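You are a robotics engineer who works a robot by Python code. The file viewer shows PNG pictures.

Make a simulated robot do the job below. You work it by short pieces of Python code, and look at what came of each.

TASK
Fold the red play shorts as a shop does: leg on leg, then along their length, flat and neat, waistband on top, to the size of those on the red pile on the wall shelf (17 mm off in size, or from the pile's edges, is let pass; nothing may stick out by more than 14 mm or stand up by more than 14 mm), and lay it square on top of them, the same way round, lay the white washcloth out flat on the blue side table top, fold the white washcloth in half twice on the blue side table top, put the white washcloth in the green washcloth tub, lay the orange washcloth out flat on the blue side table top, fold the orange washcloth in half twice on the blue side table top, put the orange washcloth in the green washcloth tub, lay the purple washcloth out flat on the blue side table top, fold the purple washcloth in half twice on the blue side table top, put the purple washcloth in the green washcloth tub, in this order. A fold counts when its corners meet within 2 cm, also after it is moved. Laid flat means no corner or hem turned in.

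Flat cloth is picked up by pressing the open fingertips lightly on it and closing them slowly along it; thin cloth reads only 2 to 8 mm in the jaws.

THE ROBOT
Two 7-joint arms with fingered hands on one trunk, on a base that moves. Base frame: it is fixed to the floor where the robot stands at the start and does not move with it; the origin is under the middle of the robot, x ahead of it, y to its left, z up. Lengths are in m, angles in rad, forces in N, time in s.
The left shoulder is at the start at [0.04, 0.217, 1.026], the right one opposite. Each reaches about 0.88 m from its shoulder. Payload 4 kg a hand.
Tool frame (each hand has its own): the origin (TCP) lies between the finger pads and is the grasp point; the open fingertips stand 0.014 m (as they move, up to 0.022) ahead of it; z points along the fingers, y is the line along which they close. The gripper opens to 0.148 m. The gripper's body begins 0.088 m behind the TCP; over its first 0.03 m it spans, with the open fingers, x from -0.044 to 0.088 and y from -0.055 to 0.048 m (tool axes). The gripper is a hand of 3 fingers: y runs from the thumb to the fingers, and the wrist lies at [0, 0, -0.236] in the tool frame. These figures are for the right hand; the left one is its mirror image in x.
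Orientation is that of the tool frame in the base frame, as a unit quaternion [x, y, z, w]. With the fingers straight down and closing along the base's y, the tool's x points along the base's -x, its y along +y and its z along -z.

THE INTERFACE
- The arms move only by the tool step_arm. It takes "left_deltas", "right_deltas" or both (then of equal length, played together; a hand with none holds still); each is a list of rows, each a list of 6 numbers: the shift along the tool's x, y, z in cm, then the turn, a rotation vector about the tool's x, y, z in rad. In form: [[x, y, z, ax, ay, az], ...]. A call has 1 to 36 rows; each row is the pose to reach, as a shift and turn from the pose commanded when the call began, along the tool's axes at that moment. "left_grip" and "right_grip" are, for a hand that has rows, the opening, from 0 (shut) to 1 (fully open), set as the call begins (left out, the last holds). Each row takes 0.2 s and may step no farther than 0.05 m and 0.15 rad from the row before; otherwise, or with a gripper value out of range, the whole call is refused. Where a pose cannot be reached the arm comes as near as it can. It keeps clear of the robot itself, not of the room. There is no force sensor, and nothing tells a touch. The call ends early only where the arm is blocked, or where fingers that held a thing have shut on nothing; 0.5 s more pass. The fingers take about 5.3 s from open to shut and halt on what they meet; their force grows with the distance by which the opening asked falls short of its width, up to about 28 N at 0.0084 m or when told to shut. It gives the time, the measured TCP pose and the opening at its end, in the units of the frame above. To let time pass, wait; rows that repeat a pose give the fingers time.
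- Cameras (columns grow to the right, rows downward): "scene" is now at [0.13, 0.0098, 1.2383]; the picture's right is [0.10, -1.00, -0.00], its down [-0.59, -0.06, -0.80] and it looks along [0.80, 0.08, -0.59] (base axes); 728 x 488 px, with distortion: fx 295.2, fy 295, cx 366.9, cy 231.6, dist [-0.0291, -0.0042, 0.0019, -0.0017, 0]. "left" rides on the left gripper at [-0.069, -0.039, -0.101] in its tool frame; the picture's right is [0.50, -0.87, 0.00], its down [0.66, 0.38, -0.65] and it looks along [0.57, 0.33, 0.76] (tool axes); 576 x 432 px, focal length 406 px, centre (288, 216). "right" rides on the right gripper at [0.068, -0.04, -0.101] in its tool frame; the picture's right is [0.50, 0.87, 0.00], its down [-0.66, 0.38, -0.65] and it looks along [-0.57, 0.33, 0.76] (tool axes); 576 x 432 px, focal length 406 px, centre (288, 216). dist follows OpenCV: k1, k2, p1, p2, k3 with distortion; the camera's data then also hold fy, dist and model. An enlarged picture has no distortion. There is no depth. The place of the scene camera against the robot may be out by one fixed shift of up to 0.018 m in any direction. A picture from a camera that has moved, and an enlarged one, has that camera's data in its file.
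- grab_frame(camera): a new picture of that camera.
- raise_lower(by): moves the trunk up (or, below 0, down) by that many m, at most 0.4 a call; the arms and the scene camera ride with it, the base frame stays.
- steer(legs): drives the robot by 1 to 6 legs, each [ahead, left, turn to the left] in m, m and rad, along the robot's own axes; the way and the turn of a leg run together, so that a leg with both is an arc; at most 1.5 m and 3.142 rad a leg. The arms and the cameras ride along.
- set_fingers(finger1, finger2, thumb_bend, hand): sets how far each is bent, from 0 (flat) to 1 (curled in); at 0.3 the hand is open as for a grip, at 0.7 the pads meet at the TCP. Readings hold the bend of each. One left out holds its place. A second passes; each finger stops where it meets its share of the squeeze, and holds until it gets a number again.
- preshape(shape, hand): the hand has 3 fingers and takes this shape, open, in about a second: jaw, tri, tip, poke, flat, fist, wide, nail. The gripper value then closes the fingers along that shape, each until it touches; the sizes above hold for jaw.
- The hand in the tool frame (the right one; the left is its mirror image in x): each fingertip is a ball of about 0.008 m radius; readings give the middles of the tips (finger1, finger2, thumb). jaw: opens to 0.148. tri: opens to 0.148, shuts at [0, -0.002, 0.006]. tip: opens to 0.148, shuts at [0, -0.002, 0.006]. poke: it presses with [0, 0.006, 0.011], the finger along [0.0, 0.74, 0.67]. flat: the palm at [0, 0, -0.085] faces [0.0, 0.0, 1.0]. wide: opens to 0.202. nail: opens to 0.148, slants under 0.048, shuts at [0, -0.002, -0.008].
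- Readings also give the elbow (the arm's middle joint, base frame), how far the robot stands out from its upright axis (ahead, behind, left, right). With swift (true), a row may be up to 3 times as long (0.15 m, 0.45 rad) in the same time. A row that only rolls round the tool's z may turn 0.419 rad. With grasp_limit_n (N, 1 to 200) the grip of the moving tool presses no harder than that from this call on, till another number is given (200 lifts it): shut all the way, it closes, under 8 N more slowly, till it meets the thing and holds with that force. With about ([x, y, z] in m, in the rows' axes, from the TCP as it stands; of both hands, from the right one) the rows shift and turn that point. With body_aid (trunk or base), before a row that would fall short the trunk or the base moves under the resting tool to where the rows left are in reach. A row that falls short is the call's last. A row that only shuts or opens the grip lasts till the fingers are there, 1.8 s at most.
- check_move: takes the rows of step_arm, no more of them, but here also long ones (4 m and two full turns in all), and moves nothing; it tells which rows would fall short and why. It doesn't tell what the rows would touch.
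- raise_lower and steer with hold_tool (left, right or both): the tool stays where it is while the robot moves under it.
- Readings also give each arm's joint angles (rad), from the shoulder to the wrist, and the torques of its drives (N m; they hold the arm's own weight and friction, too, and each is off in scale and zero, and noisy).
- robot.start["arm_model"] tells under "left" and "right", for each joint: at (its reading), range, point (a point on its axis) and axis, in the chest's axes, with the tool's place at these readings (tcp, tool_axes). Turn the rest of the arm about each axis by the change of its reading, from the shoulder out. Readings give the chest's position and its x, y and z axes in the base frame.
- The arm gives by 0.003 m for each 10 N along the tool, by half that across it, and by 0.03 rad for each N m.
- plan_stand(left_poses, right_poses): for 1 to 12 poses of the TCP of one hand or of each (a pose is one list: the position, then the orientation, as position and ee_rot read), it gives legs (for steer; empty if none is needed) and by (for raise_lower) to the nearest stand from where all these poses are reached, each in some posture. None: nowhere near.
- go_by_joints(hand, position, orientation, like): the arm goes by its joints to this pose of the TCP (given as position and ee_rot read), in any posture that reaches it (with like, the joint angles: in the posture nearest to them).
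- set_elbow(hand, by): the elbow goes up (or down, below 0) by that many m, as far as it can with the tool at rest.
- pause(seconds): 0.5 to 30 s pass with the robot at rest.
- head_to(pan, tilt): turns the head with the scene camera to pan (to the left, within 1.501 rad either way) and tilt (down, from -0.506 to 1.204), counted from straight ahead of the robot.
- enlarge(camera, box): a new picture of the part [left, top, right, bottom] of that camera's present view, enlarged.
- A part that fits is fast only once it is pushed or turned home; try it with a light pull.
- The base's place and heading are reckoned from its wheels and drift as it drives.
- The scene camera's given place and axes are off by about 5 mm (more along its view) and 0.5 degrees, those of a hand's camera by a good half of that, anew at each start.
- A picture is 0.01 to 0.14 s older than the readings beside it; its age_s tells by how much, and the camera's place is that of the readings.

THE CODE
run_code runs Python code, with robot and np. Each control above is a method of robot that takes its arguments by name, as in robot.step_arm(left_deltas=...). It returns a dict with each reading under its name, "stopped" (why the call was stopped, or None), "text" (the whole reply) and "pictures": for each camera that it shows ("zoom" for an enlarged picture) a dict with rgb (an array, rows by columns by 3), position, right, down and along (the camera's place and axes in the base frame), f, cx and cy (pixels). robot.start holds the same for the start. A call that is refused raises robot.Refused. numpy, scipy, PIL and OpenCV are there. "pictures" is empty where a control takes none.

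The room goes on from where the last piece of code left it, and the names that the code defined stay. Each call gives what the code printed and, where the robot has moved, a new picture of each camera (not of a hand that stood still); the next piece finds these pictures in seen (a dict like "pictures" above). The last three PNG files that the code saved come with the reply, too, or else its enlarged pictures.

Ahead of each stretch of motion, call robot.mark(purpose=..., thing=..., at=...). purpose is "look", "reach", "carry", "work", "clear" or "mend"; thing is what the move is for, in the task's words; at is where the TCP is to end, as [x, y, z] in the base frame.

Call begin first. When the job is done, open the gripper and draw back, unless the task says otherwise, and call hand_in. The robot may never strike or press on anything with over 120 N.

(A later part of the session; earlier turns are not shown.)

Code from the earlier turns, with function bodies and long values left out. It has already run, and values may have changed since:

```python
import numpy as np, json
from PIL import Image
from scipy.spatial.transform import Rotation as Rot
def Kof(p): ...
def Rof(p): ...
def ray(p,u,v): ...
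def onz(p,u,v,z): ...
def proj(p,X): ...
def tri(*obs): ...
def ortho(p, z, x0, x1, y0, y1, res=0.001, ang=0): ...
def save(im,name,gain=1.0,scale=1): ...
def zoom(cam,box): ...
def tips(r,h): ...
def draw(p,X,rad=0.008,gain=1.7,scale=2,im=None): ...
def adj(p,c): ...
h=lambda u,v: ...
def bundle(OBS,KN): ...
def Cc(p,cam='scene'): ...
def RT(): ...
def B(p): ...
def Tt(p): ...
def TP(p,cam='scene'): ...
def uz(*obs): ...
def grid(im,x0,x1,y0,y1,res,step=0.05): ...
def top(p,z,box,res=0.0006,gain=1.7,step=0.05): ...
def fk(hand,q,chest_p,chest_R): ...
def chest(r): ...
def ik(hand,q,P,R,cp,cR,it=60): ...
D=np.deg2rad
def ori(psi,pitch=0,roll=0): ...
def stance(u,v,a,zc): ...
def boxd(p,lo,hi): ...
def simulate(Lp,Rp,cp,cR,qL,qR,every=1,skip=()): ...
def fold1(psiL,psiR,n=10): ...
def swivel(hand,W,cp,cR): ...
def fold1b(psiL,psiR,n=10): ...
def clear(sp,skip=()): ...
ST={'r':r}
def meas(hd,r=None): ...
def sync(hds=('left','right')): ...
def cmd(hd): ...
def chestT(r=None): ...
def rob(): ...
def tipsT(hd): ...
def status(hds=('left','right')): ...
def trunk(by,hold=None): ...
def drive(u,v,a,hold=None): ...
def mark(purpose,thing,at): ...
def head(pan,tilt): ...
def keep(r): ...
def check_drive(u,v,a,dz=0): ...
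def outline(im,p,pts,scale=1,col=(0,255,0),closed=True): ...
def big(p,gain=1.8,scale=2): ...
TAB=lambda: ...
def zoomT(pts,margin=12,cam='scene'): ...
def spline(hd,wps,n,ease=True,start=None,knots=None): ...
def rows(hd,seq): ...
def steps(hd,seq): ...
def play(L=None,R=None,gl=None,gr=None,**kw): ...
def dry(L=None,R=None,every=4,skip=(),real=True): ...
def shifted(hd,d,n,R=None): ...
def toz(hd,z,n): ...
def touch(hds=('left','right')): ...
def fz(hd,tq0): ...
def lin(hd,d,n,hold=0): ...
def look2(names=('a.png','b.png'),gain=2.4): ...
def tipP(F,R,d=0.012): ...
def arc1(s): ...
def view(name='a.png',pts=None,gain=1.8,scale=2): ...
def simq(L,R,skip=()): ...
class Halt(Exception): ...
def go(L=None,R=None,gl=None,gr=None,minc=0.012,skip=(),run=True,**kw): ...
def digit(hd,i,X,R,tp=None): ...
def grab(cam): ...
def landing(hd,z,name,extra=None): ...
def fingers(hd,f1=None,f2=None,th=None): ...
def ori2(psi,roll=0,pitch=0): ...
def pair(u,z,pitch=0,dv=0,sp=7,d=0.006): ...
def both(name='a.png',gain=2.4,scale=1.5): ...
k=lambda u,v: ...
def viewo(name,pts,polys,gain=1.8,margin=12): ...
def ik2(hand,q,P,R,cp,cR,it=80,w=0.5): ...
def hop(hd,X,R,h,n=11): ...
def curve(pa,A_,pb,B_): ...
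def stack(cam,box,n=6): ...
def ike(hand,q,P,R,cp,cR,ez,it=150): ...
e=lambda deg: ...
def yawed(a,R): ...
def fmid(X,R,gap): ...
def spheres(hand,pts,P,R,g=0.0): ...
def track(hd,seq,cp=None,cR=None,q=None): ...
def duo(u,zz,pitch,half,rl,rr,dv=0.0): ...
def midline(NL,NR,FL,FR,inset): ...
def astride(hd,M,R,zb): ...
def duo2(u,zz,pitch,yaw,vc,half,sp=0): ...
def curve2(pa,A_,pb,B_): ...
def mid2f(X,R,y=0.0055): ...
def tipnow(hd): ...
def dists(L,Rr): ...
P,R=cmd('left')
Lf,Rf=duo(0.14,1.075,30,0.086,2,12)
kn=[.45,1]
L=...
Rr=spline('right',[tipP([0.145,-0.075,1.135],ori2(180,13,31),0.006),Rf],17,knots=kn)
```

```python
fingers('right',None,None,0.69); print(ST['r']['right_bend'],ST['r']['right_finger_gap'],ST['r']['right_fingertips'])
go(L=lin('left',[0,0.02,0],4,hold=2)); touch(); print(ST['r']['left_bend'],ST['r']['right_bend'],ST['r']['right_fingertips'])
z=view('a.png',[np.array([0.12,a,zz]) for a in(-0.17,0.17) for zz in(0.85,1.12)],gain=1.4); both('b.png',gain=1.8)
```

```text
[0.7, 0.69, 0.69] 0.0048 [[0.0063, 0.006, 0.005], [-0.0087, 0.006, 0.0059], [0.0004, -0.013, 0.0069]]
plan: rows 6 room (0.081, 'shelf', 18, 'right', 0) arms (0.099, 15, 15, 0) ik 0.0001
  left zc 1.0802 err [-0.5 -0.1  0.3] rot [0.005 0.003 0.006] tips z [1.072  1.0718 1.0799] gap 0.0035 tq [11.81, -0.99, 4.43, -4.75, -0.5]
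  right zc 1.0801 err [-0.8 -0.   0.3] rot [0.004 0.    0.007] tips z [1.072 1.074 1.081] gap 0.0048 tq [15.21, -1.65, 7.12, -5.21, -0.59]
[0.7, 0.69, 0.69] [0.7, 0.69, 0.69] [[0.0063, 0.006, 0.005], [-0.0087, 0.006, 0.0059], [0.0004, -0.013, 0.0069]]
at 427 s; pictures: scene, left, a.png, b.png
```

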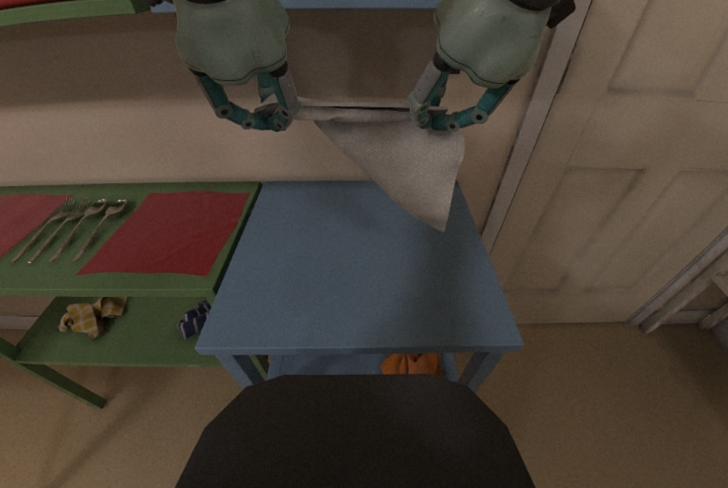

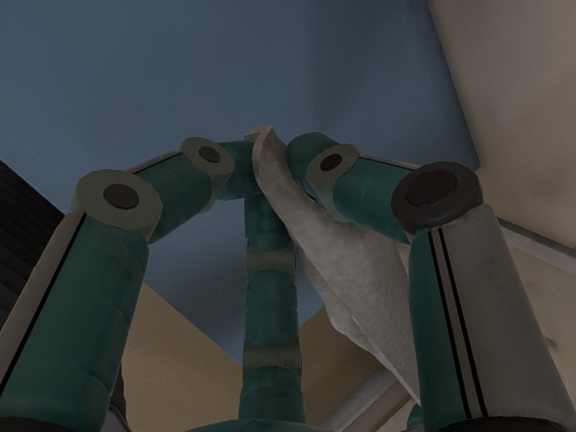

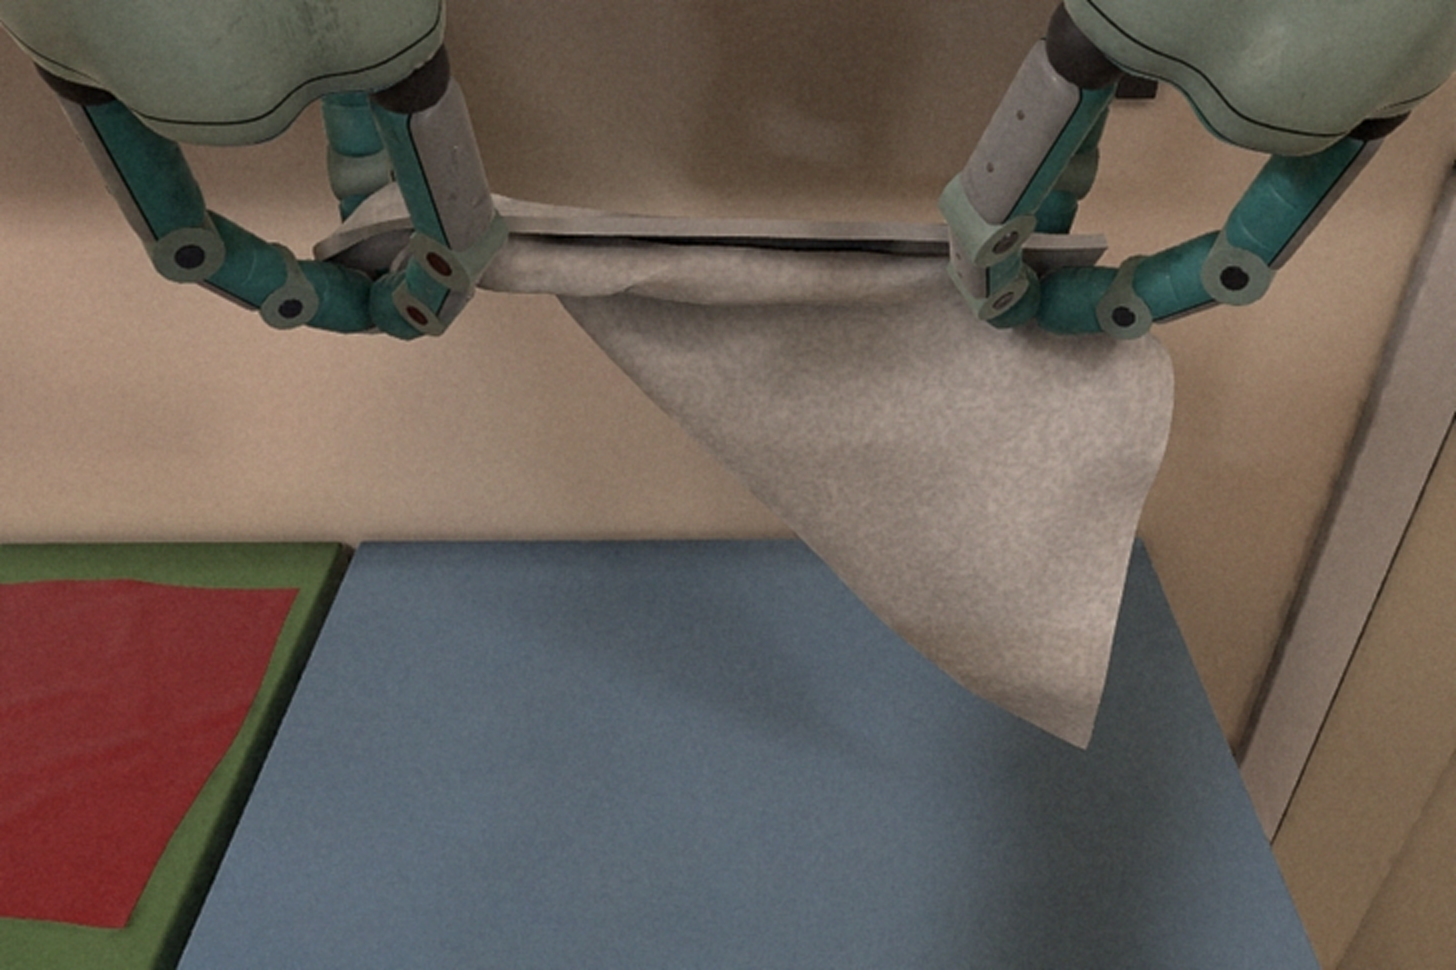

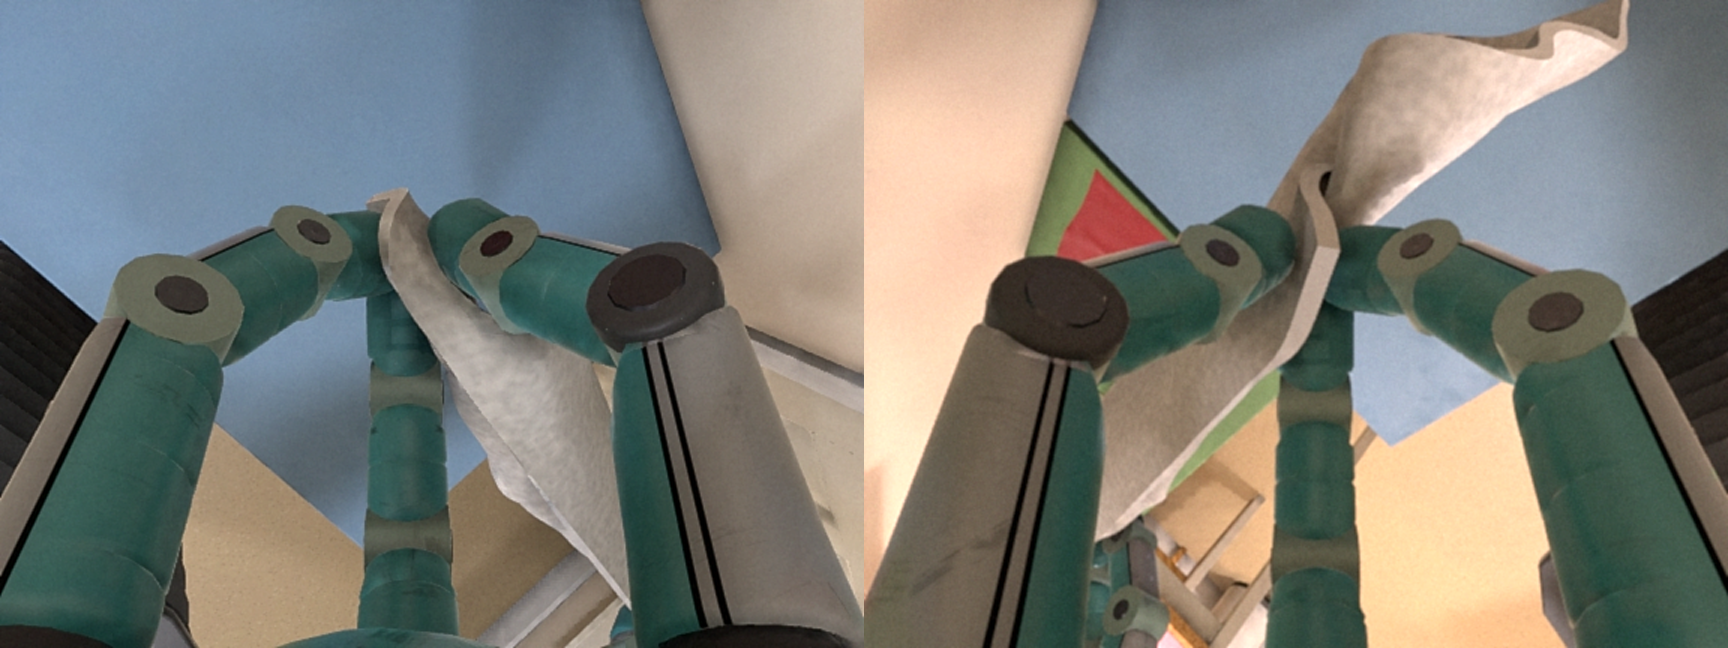

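```python
go(L=lin('left',[0,-0.012,0],2))
fingers('right',0.68,0.73,0.73); print(ST['r']['right_bend'],ST['r']['right_finger_gap'],ST['r']['right_fingertips'])
fingers('right',0.61,None,None); print(ST['r']['right_bend'],ST['r']['right_finger_gap'],ST['r']['right_fingertips'])
z=view('a.png',[np.array([0.12,a,zz]) for a in(-0.17,0.17) for zz in(0.85,1.12)],gain=1.4); both('b.png',gain=1.8)
```

```text
plan: rows 2 room (0.081, 'shelf', 18, 'right', 0) arms (0.101, 15, 15, 1) ik 0.0001
[0.68, 0.69, 0.69] 0.0051 [[0.0088, 0.0081, 0.0057], [-0.0074, 0.0066, 0.0057], [0.0001, -0.0104, 0.0071]]
[0.61, 0.69, 0.7] 0.015 [[0.0209, 0.0113, 0.0065], [-0.0074, 0.0066, 0.0057], [-0.0008, -0.0093, 0.0057]]
at 430 s; pictures: scene, right, left, a.png, b.png
```

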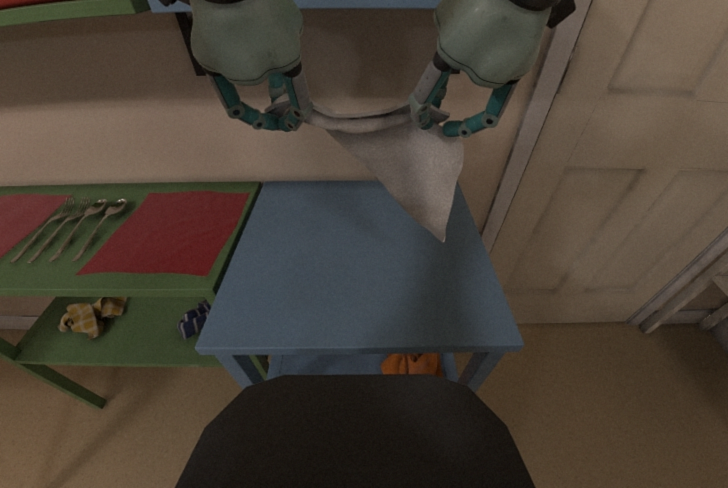

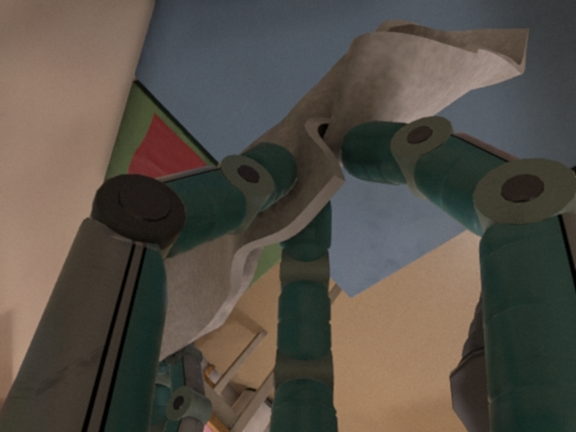

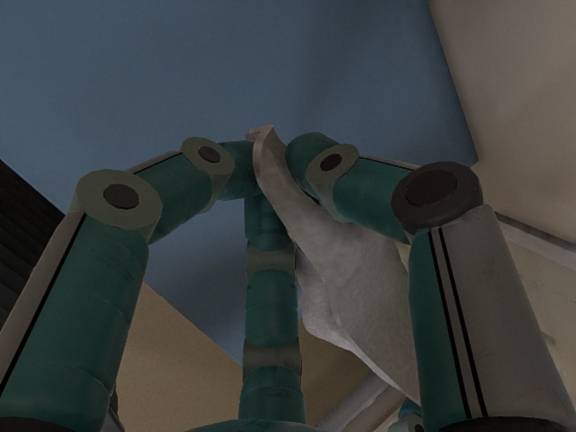

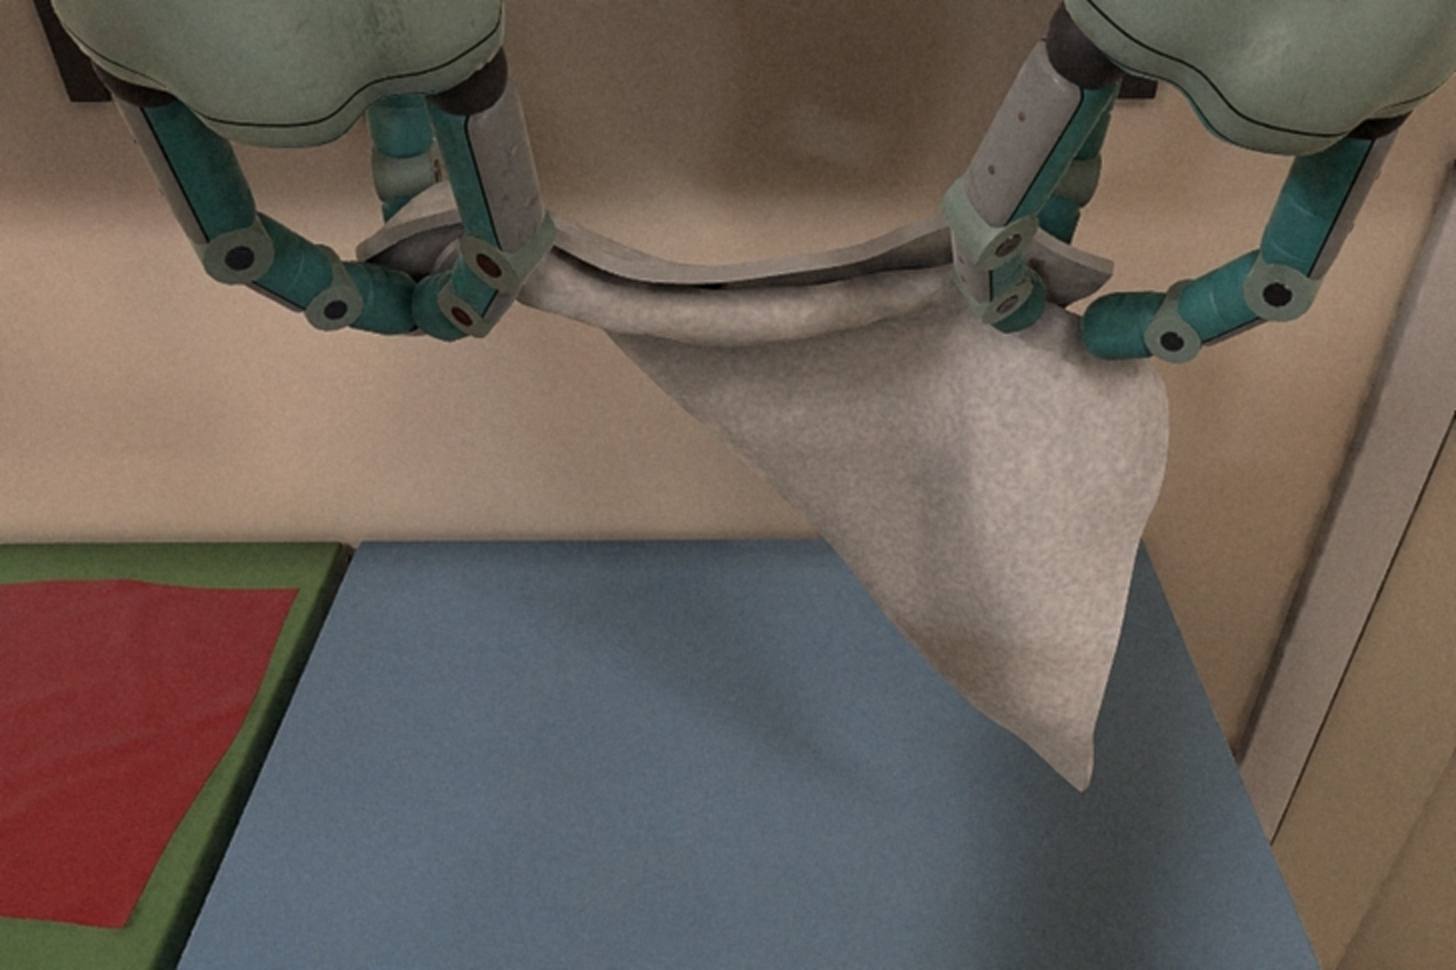

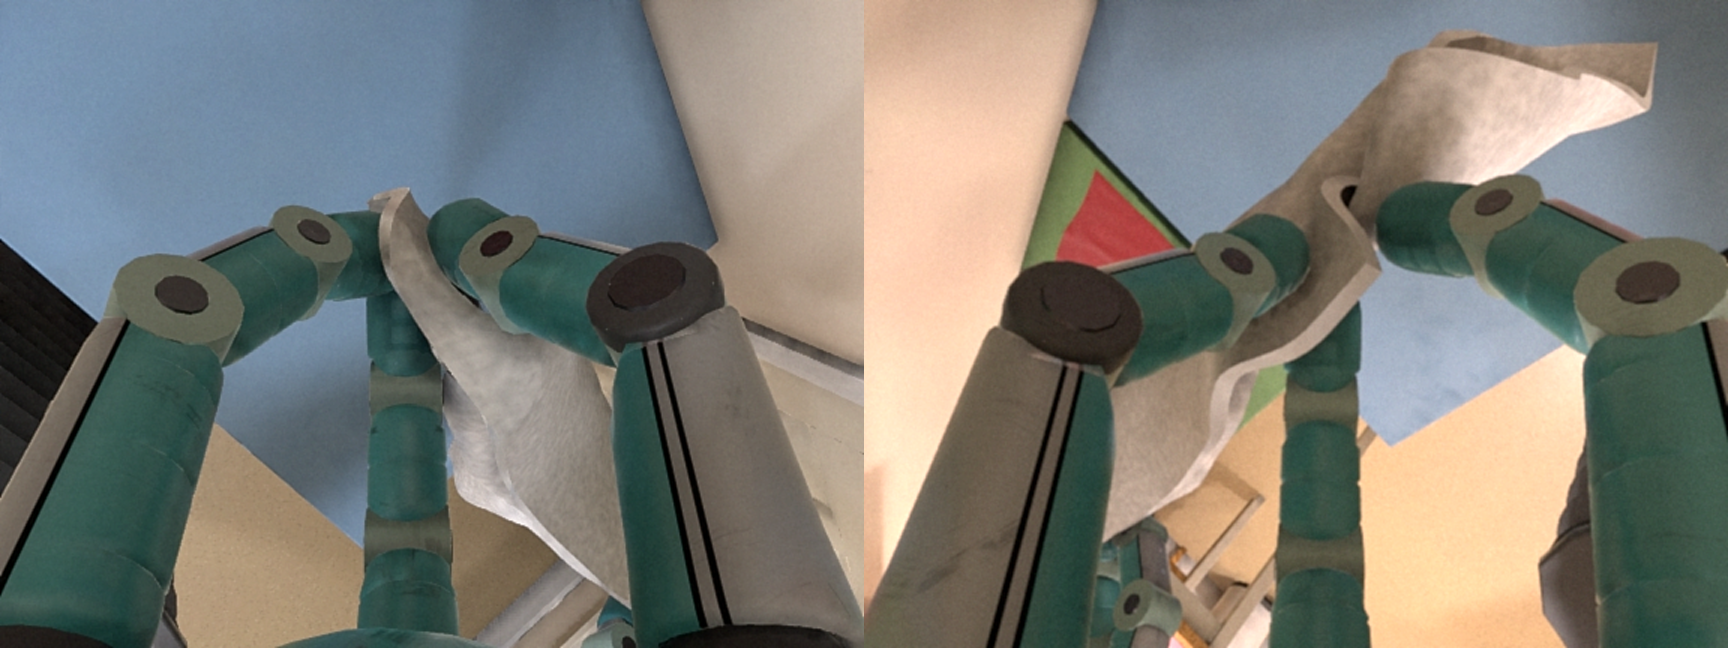

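```python
fingers('right',0.73,None,None); print(ST['r']['right_bend'],ST['r']['right_finger_gap'],ST['r']['right_fingertips'])
fingers('right',None,0.60,None); print(ST['r']['right_bend'],ST['r']['right_finger_gap'],ST['r']['right_fingertips'])
z=view('a.png',[np.array([0.12,a,zz]) for a in(-0.17,0.17) for zz in(0.8,1.12)],gain=1.4); both('b.png',gain=1.8)
```

```text
[0.68, 0.69, 0.7] 0.0026 [[0.0096, 0.0061, 0.0059], [-0.0074, 0.0066, 0.0057], [0.0, -0.0102, 0.0063]]
[0.69, 0.61, 0.7] 0.0022 [[0.0096, 0.0061, 0.0059], [-0.0218, 0.0134, 0.0065], [-0.0001, -0.0082, 0.0058]]
at 433 s; pictures: scene, right, a.png, b.png
```

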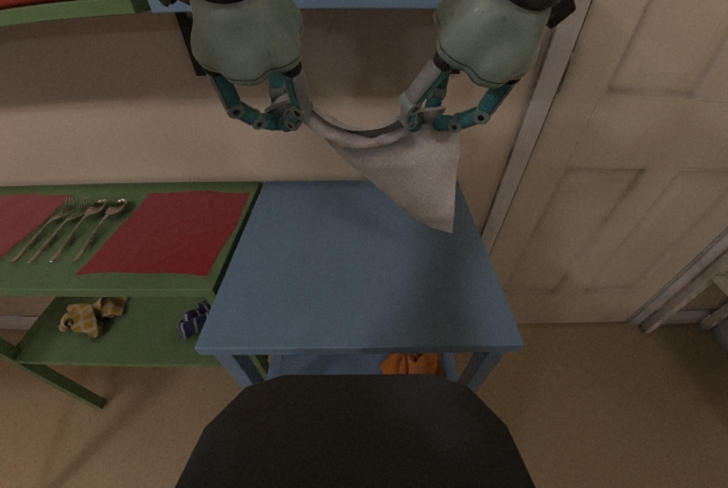

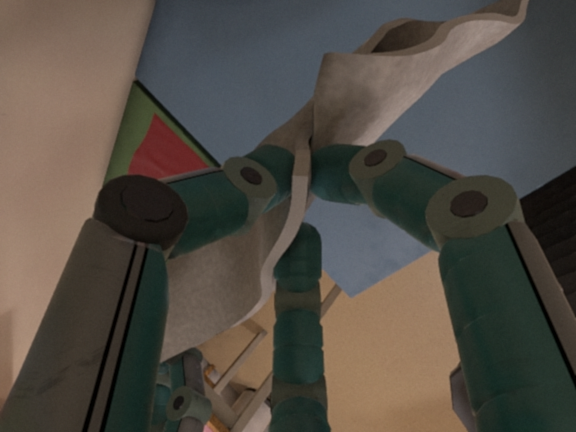

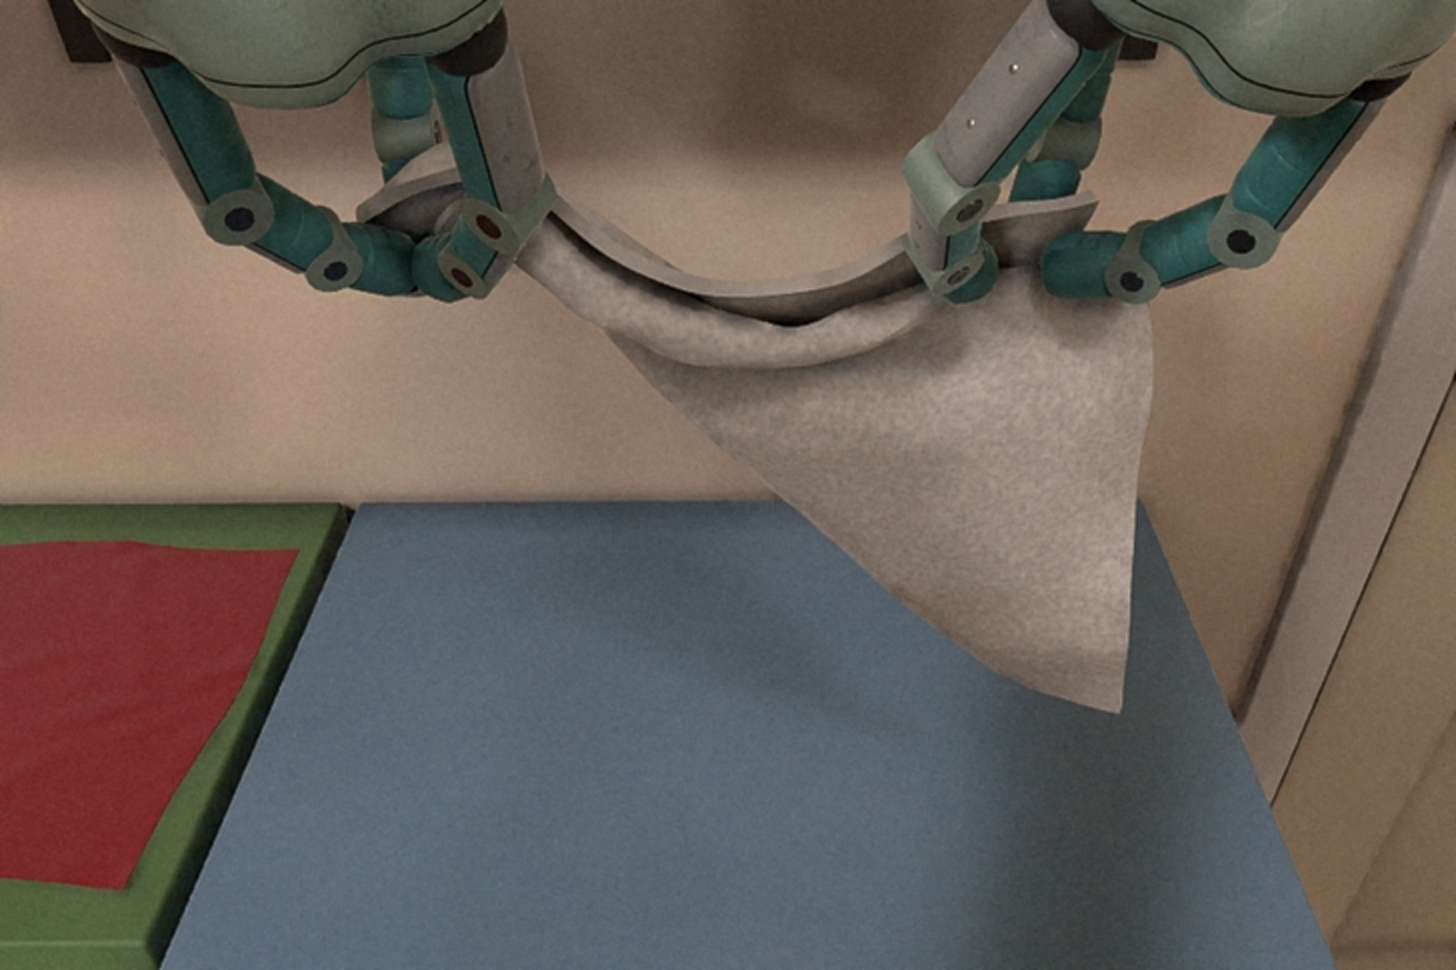

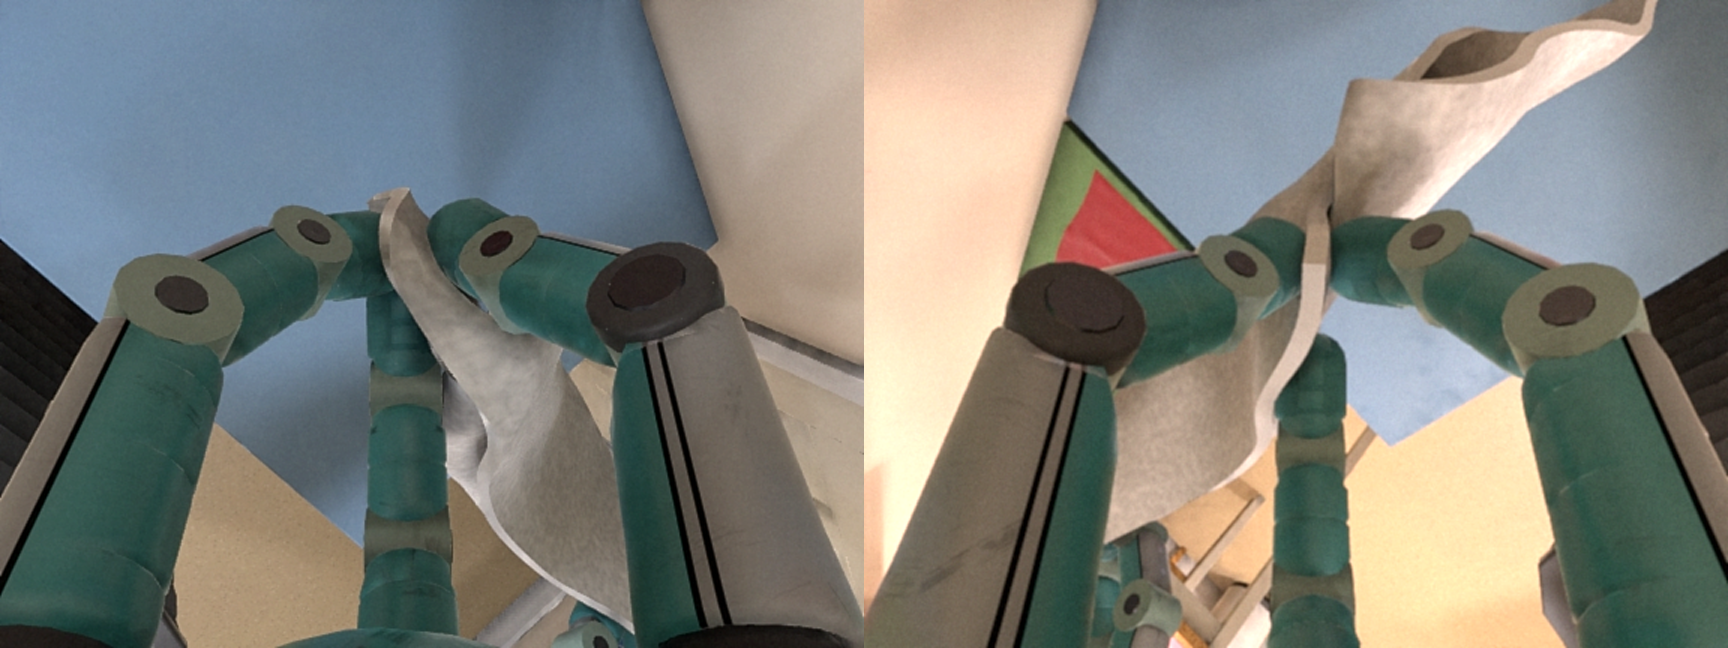

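```python
s=TP(grab('scene')); c=np.array(proj(s,cmd('right')[0])).ravel()
p=stack('scene',[int(c[0]-40),int(c[1]-20),int(c[0]+40),int(c[1]+40)],8); Image.fromarray(big(p,2.2,1.5)).save('a.png')
p2=stack('right',[250,30,400,200],4); Image.fromarray(big(p2,2.0,2)).save('b.png')
p3=stack('left',[230,150,430,430],4); Image.fromarray(big(p3,2.0,2)).save('c.png')
```

```text
at 433 s; pictures: a.png, b.png, c.png
```

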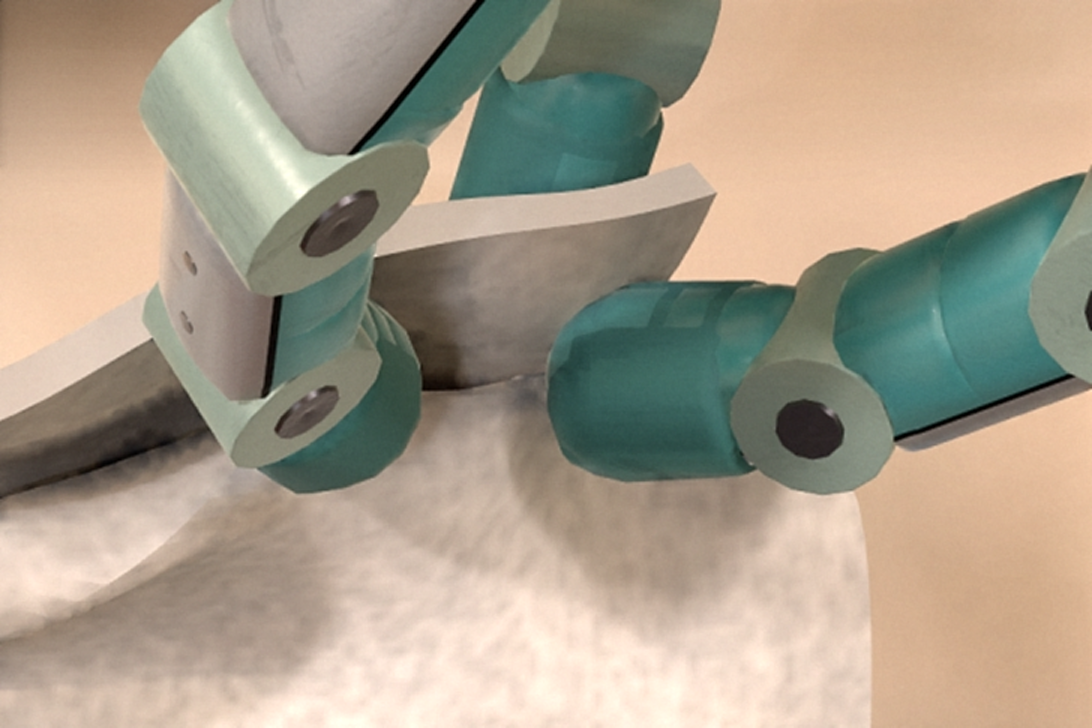

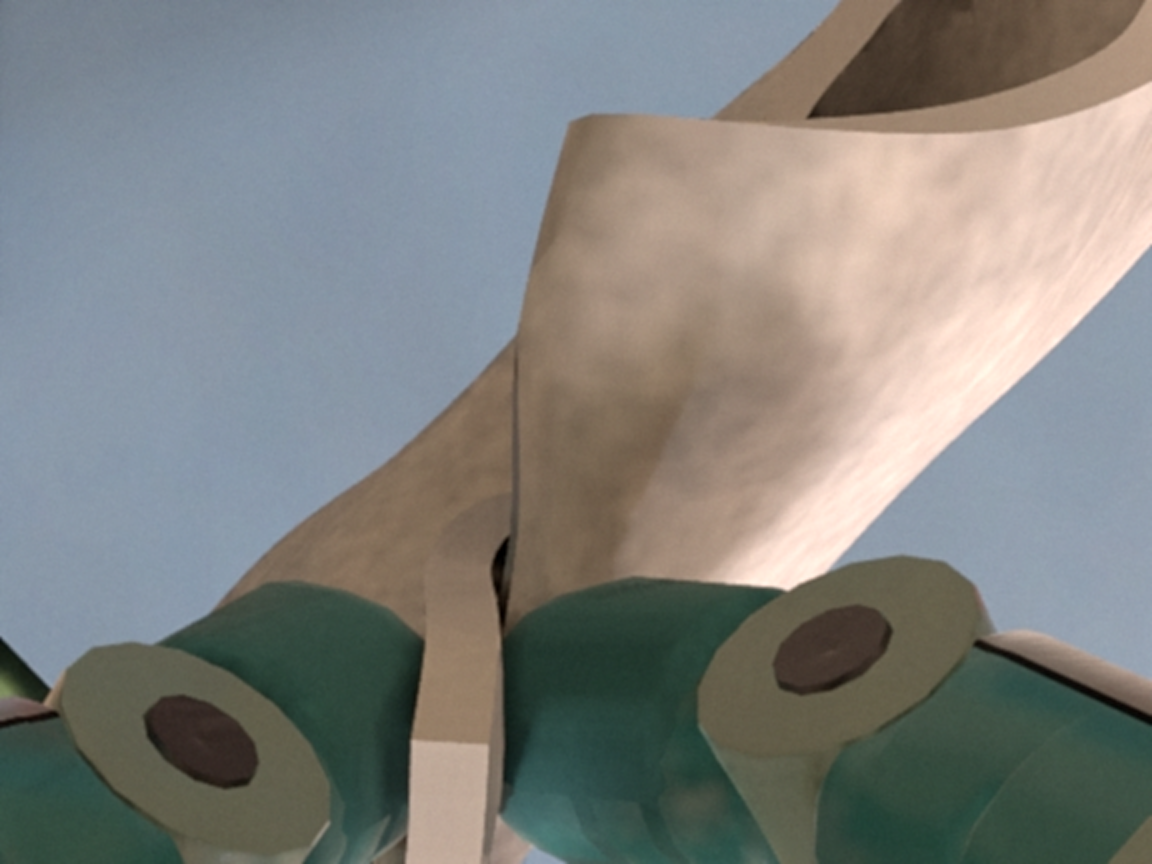

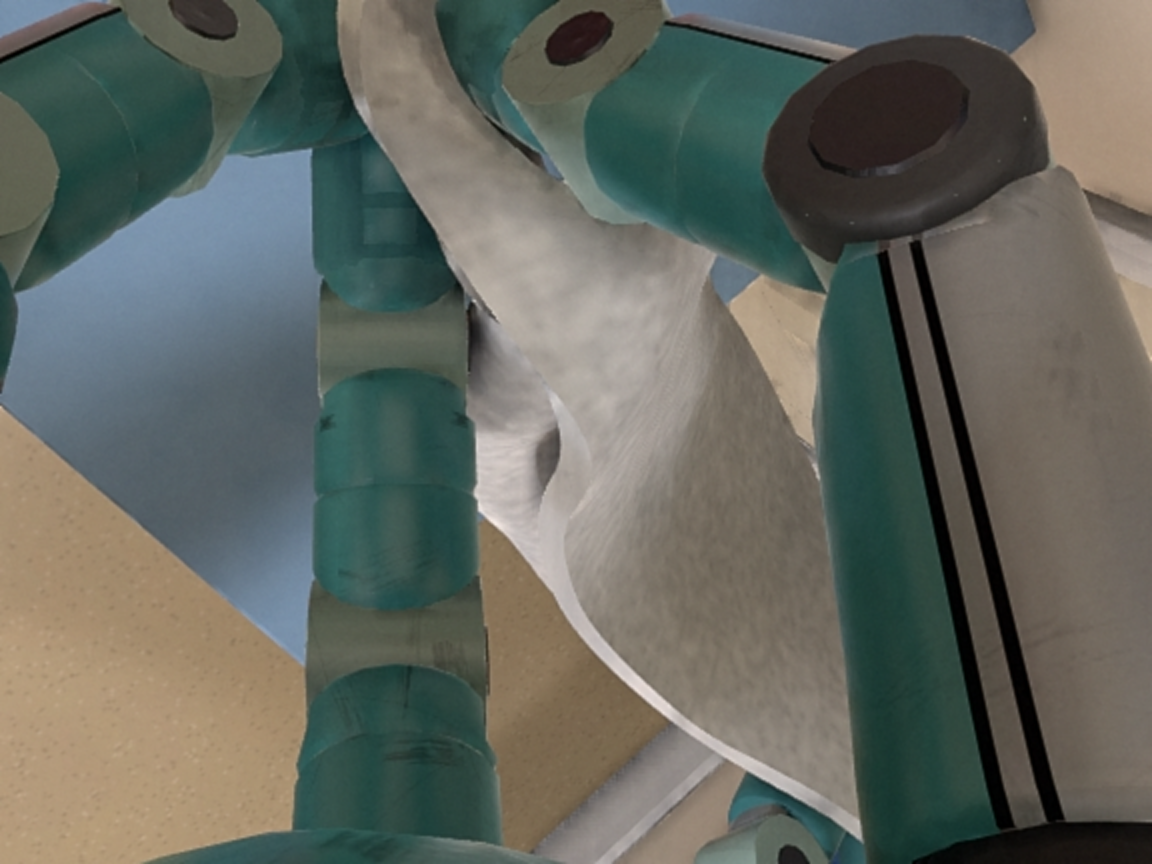

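```python
L=spline('left',[tipP([0.14,0.035,1.02],ori2(180,-18,30),0.006)],8)
Rr=spline('right',[tipP([0.14,-0.075,1.125],ori2(180,22,30),0.006)],8)
print(dists(L,Rr))
go(L+[L[-1]],Rr+[Rr[-1]])
s=TP(grab('scene')); c=np.array(proj(s,cmd('right')[0])).ravel()
p=stack('scene',[int(c[0]-50),int(c[1]-20),int(c[0]+40),int(c[1]+50)],6); Image.fromarray(big(p,2.2,1.5)).save('a.png')
both('b.png',gain=1.8); print(ST['r']['right_bend'],ST['r']['right_fingertips'])
```

```text
[0.177 0.169 0.161 0.154 0.151 0.15  0.151 0.152]
plan: rows 9 room (0.075, 'shelf', 18, 'right', 5) arms (0.087, 15, 17, 7) ik 0.0002
[0.69, 0.6, 0.7] [[0.0096, 0.0061, 0.0059], [-0.0218, 0.0134, 0.0065], [-0.0001, -0.0082, 0.0058]]
at 437 s; pictures: scene, right, left, a.png, b.png
```

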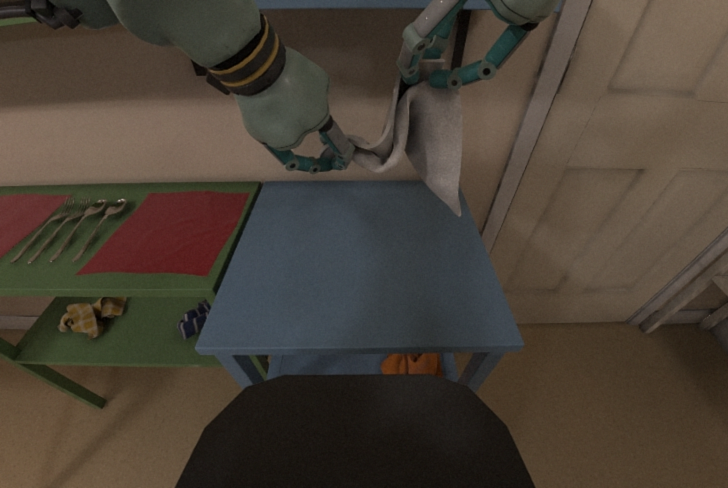

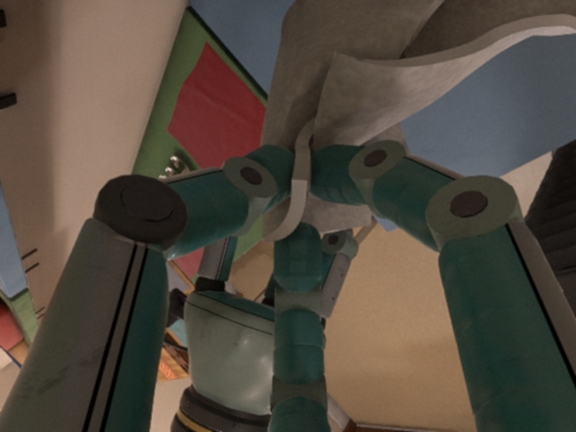

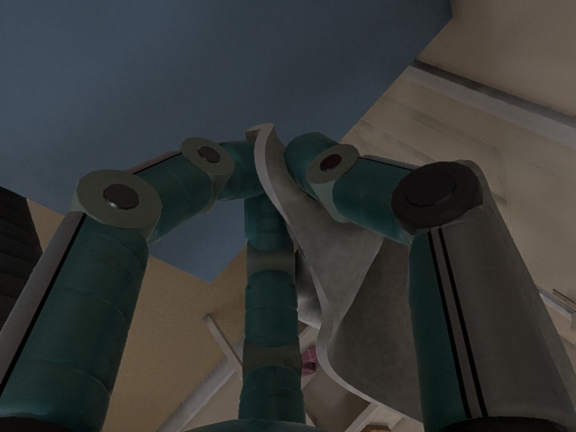

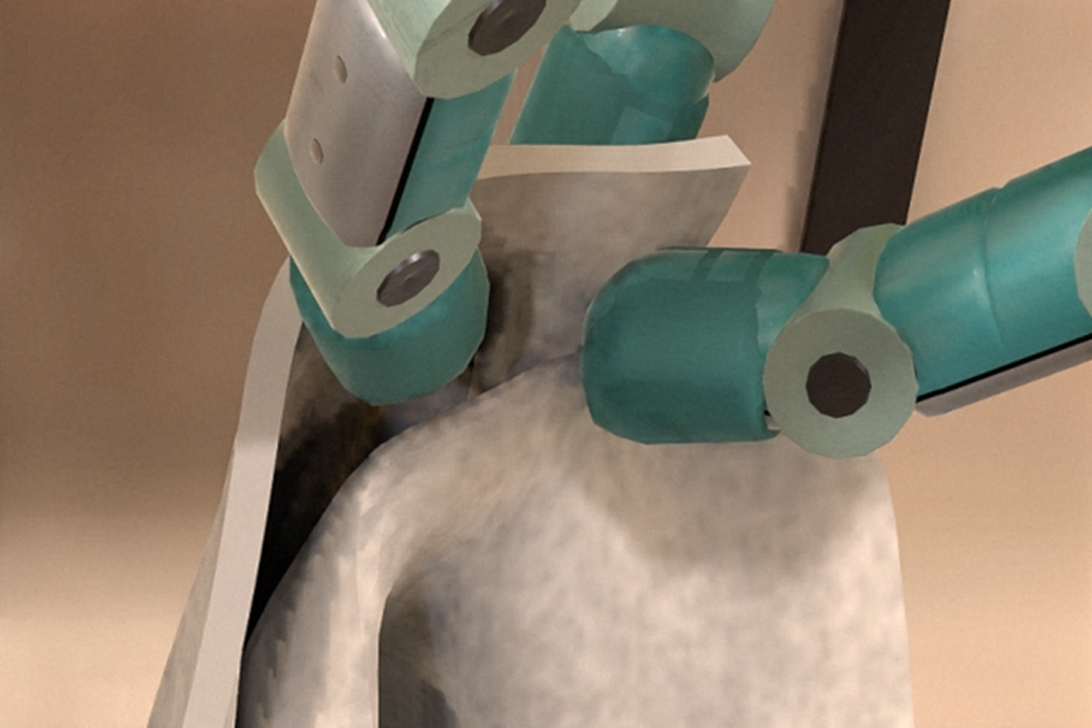

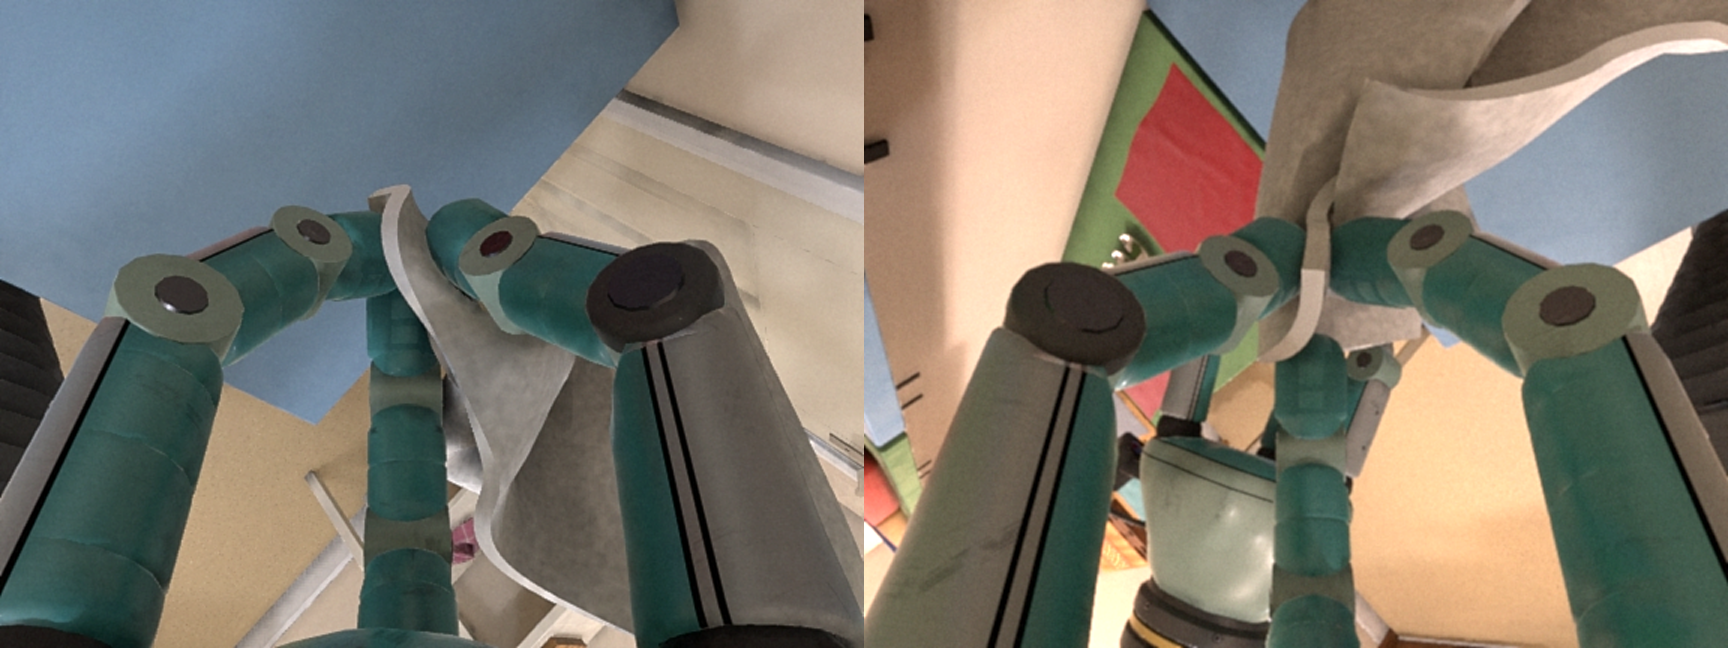

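```python
P,R=meas('right')
im=big(p,2.2,1.5)
pts=[P+R@np.array(t) for t in([0.0096,0.0061,0.0059],[-0.0218,0.0134,0.0065],[-0.0074,0.0066,0.0057],[0,-0.0082,0.0058])]
im=draw(p,pts,gain=2.2,scale=1.5)
save(im,'a.png')
# ridge edge in the tool frame, taken on the plane just in front of the flap
def onplane(pic,u,v,X0,n):
    o,d=ray(pic,u,v); return o+d*np.dot(X0-o,n)/np.dot(d,n)
for px in[(578,357),(530,375),(480,400),(430,425),(385,448)]:
    X=onplane(p,*k(*px),P+R@np.array([0,0.002,0]),R[:,1]); print(px,np.round(R.T@(X-P),4))
for px in[(748,163),(600,170),(485,177)]:
    X=onplane(p,*k(*px),P+R@np.array([0,0.0,0]),R[:,1]); print('ear',px,np.round(R.T@(X-P),4))
```

```text
(578, 357) [0.0066 0.002  0.0157]
(530, 375) [0.0031 0.002  0.0198]
(480, 400) [-0.0001  0.002   0.025 ]
(430, 425) [-0.0033  0.002   0.0303]
(385, 448) [-0.0063  0.002   0.0352]
ear (748, 163) [ 0.0097 -0.     -0.0107]
ear (600, 170) [-0.0039  0.     -0.0043]
ear (485, 177) [-0.0144 -0.      0.0009]
at 437 s; pictures: a.png
```

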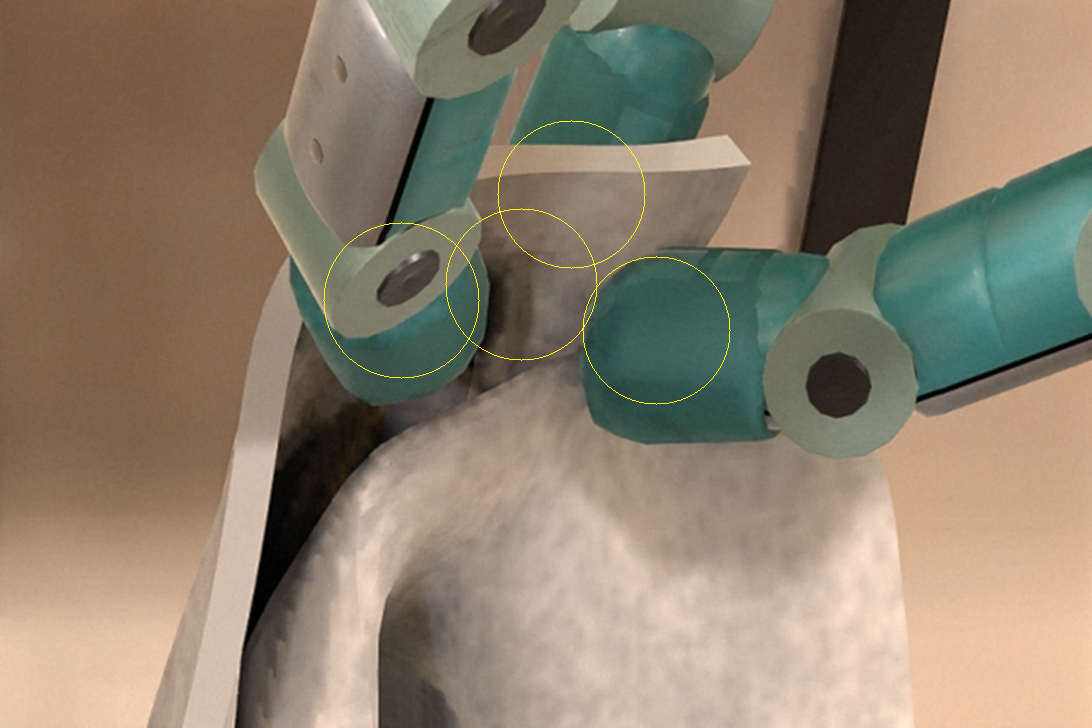

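```python
fingers('right',None,0.73,None); print(ST['r']['right_bend'],ST['r']['right_finger_gap'],ST['r']['right_fingertips'])
fingers('right',0.60,None,None); print(ST['r']['right_bend'],ST['r']['right_finger_gap'],ST['r']['right_fingertips'])
s=TP(grab('scene')); c=np.array(proj(s,cmd('right')[0])).ravel()
p=stack('scene',[int(c[0]-50),int(c[1]-20),int(c[0]+40),int(c[1]+50)],6); Image.fromarray(big(p,2.2,1.5)).save('a.png')
both('b.png',gain=1.8)
```

```text
[0.69, 0.68, 0.7] 0.0026 [[0.0073, 0.0079, 0.006], [-0.0086, 0.0061, 0.0064], [0.0004, -0.0093, 0.0055]]
[0.6, 0.69, 0.7] 0.0161 [[0.0227, 0.0131, 0.0062], [-0.0086, 0.0061, 0.0064], [-0.0006, -0.0075, 0.0057]]
at 444 s; pictures: scene, right, a.png, b.png
```

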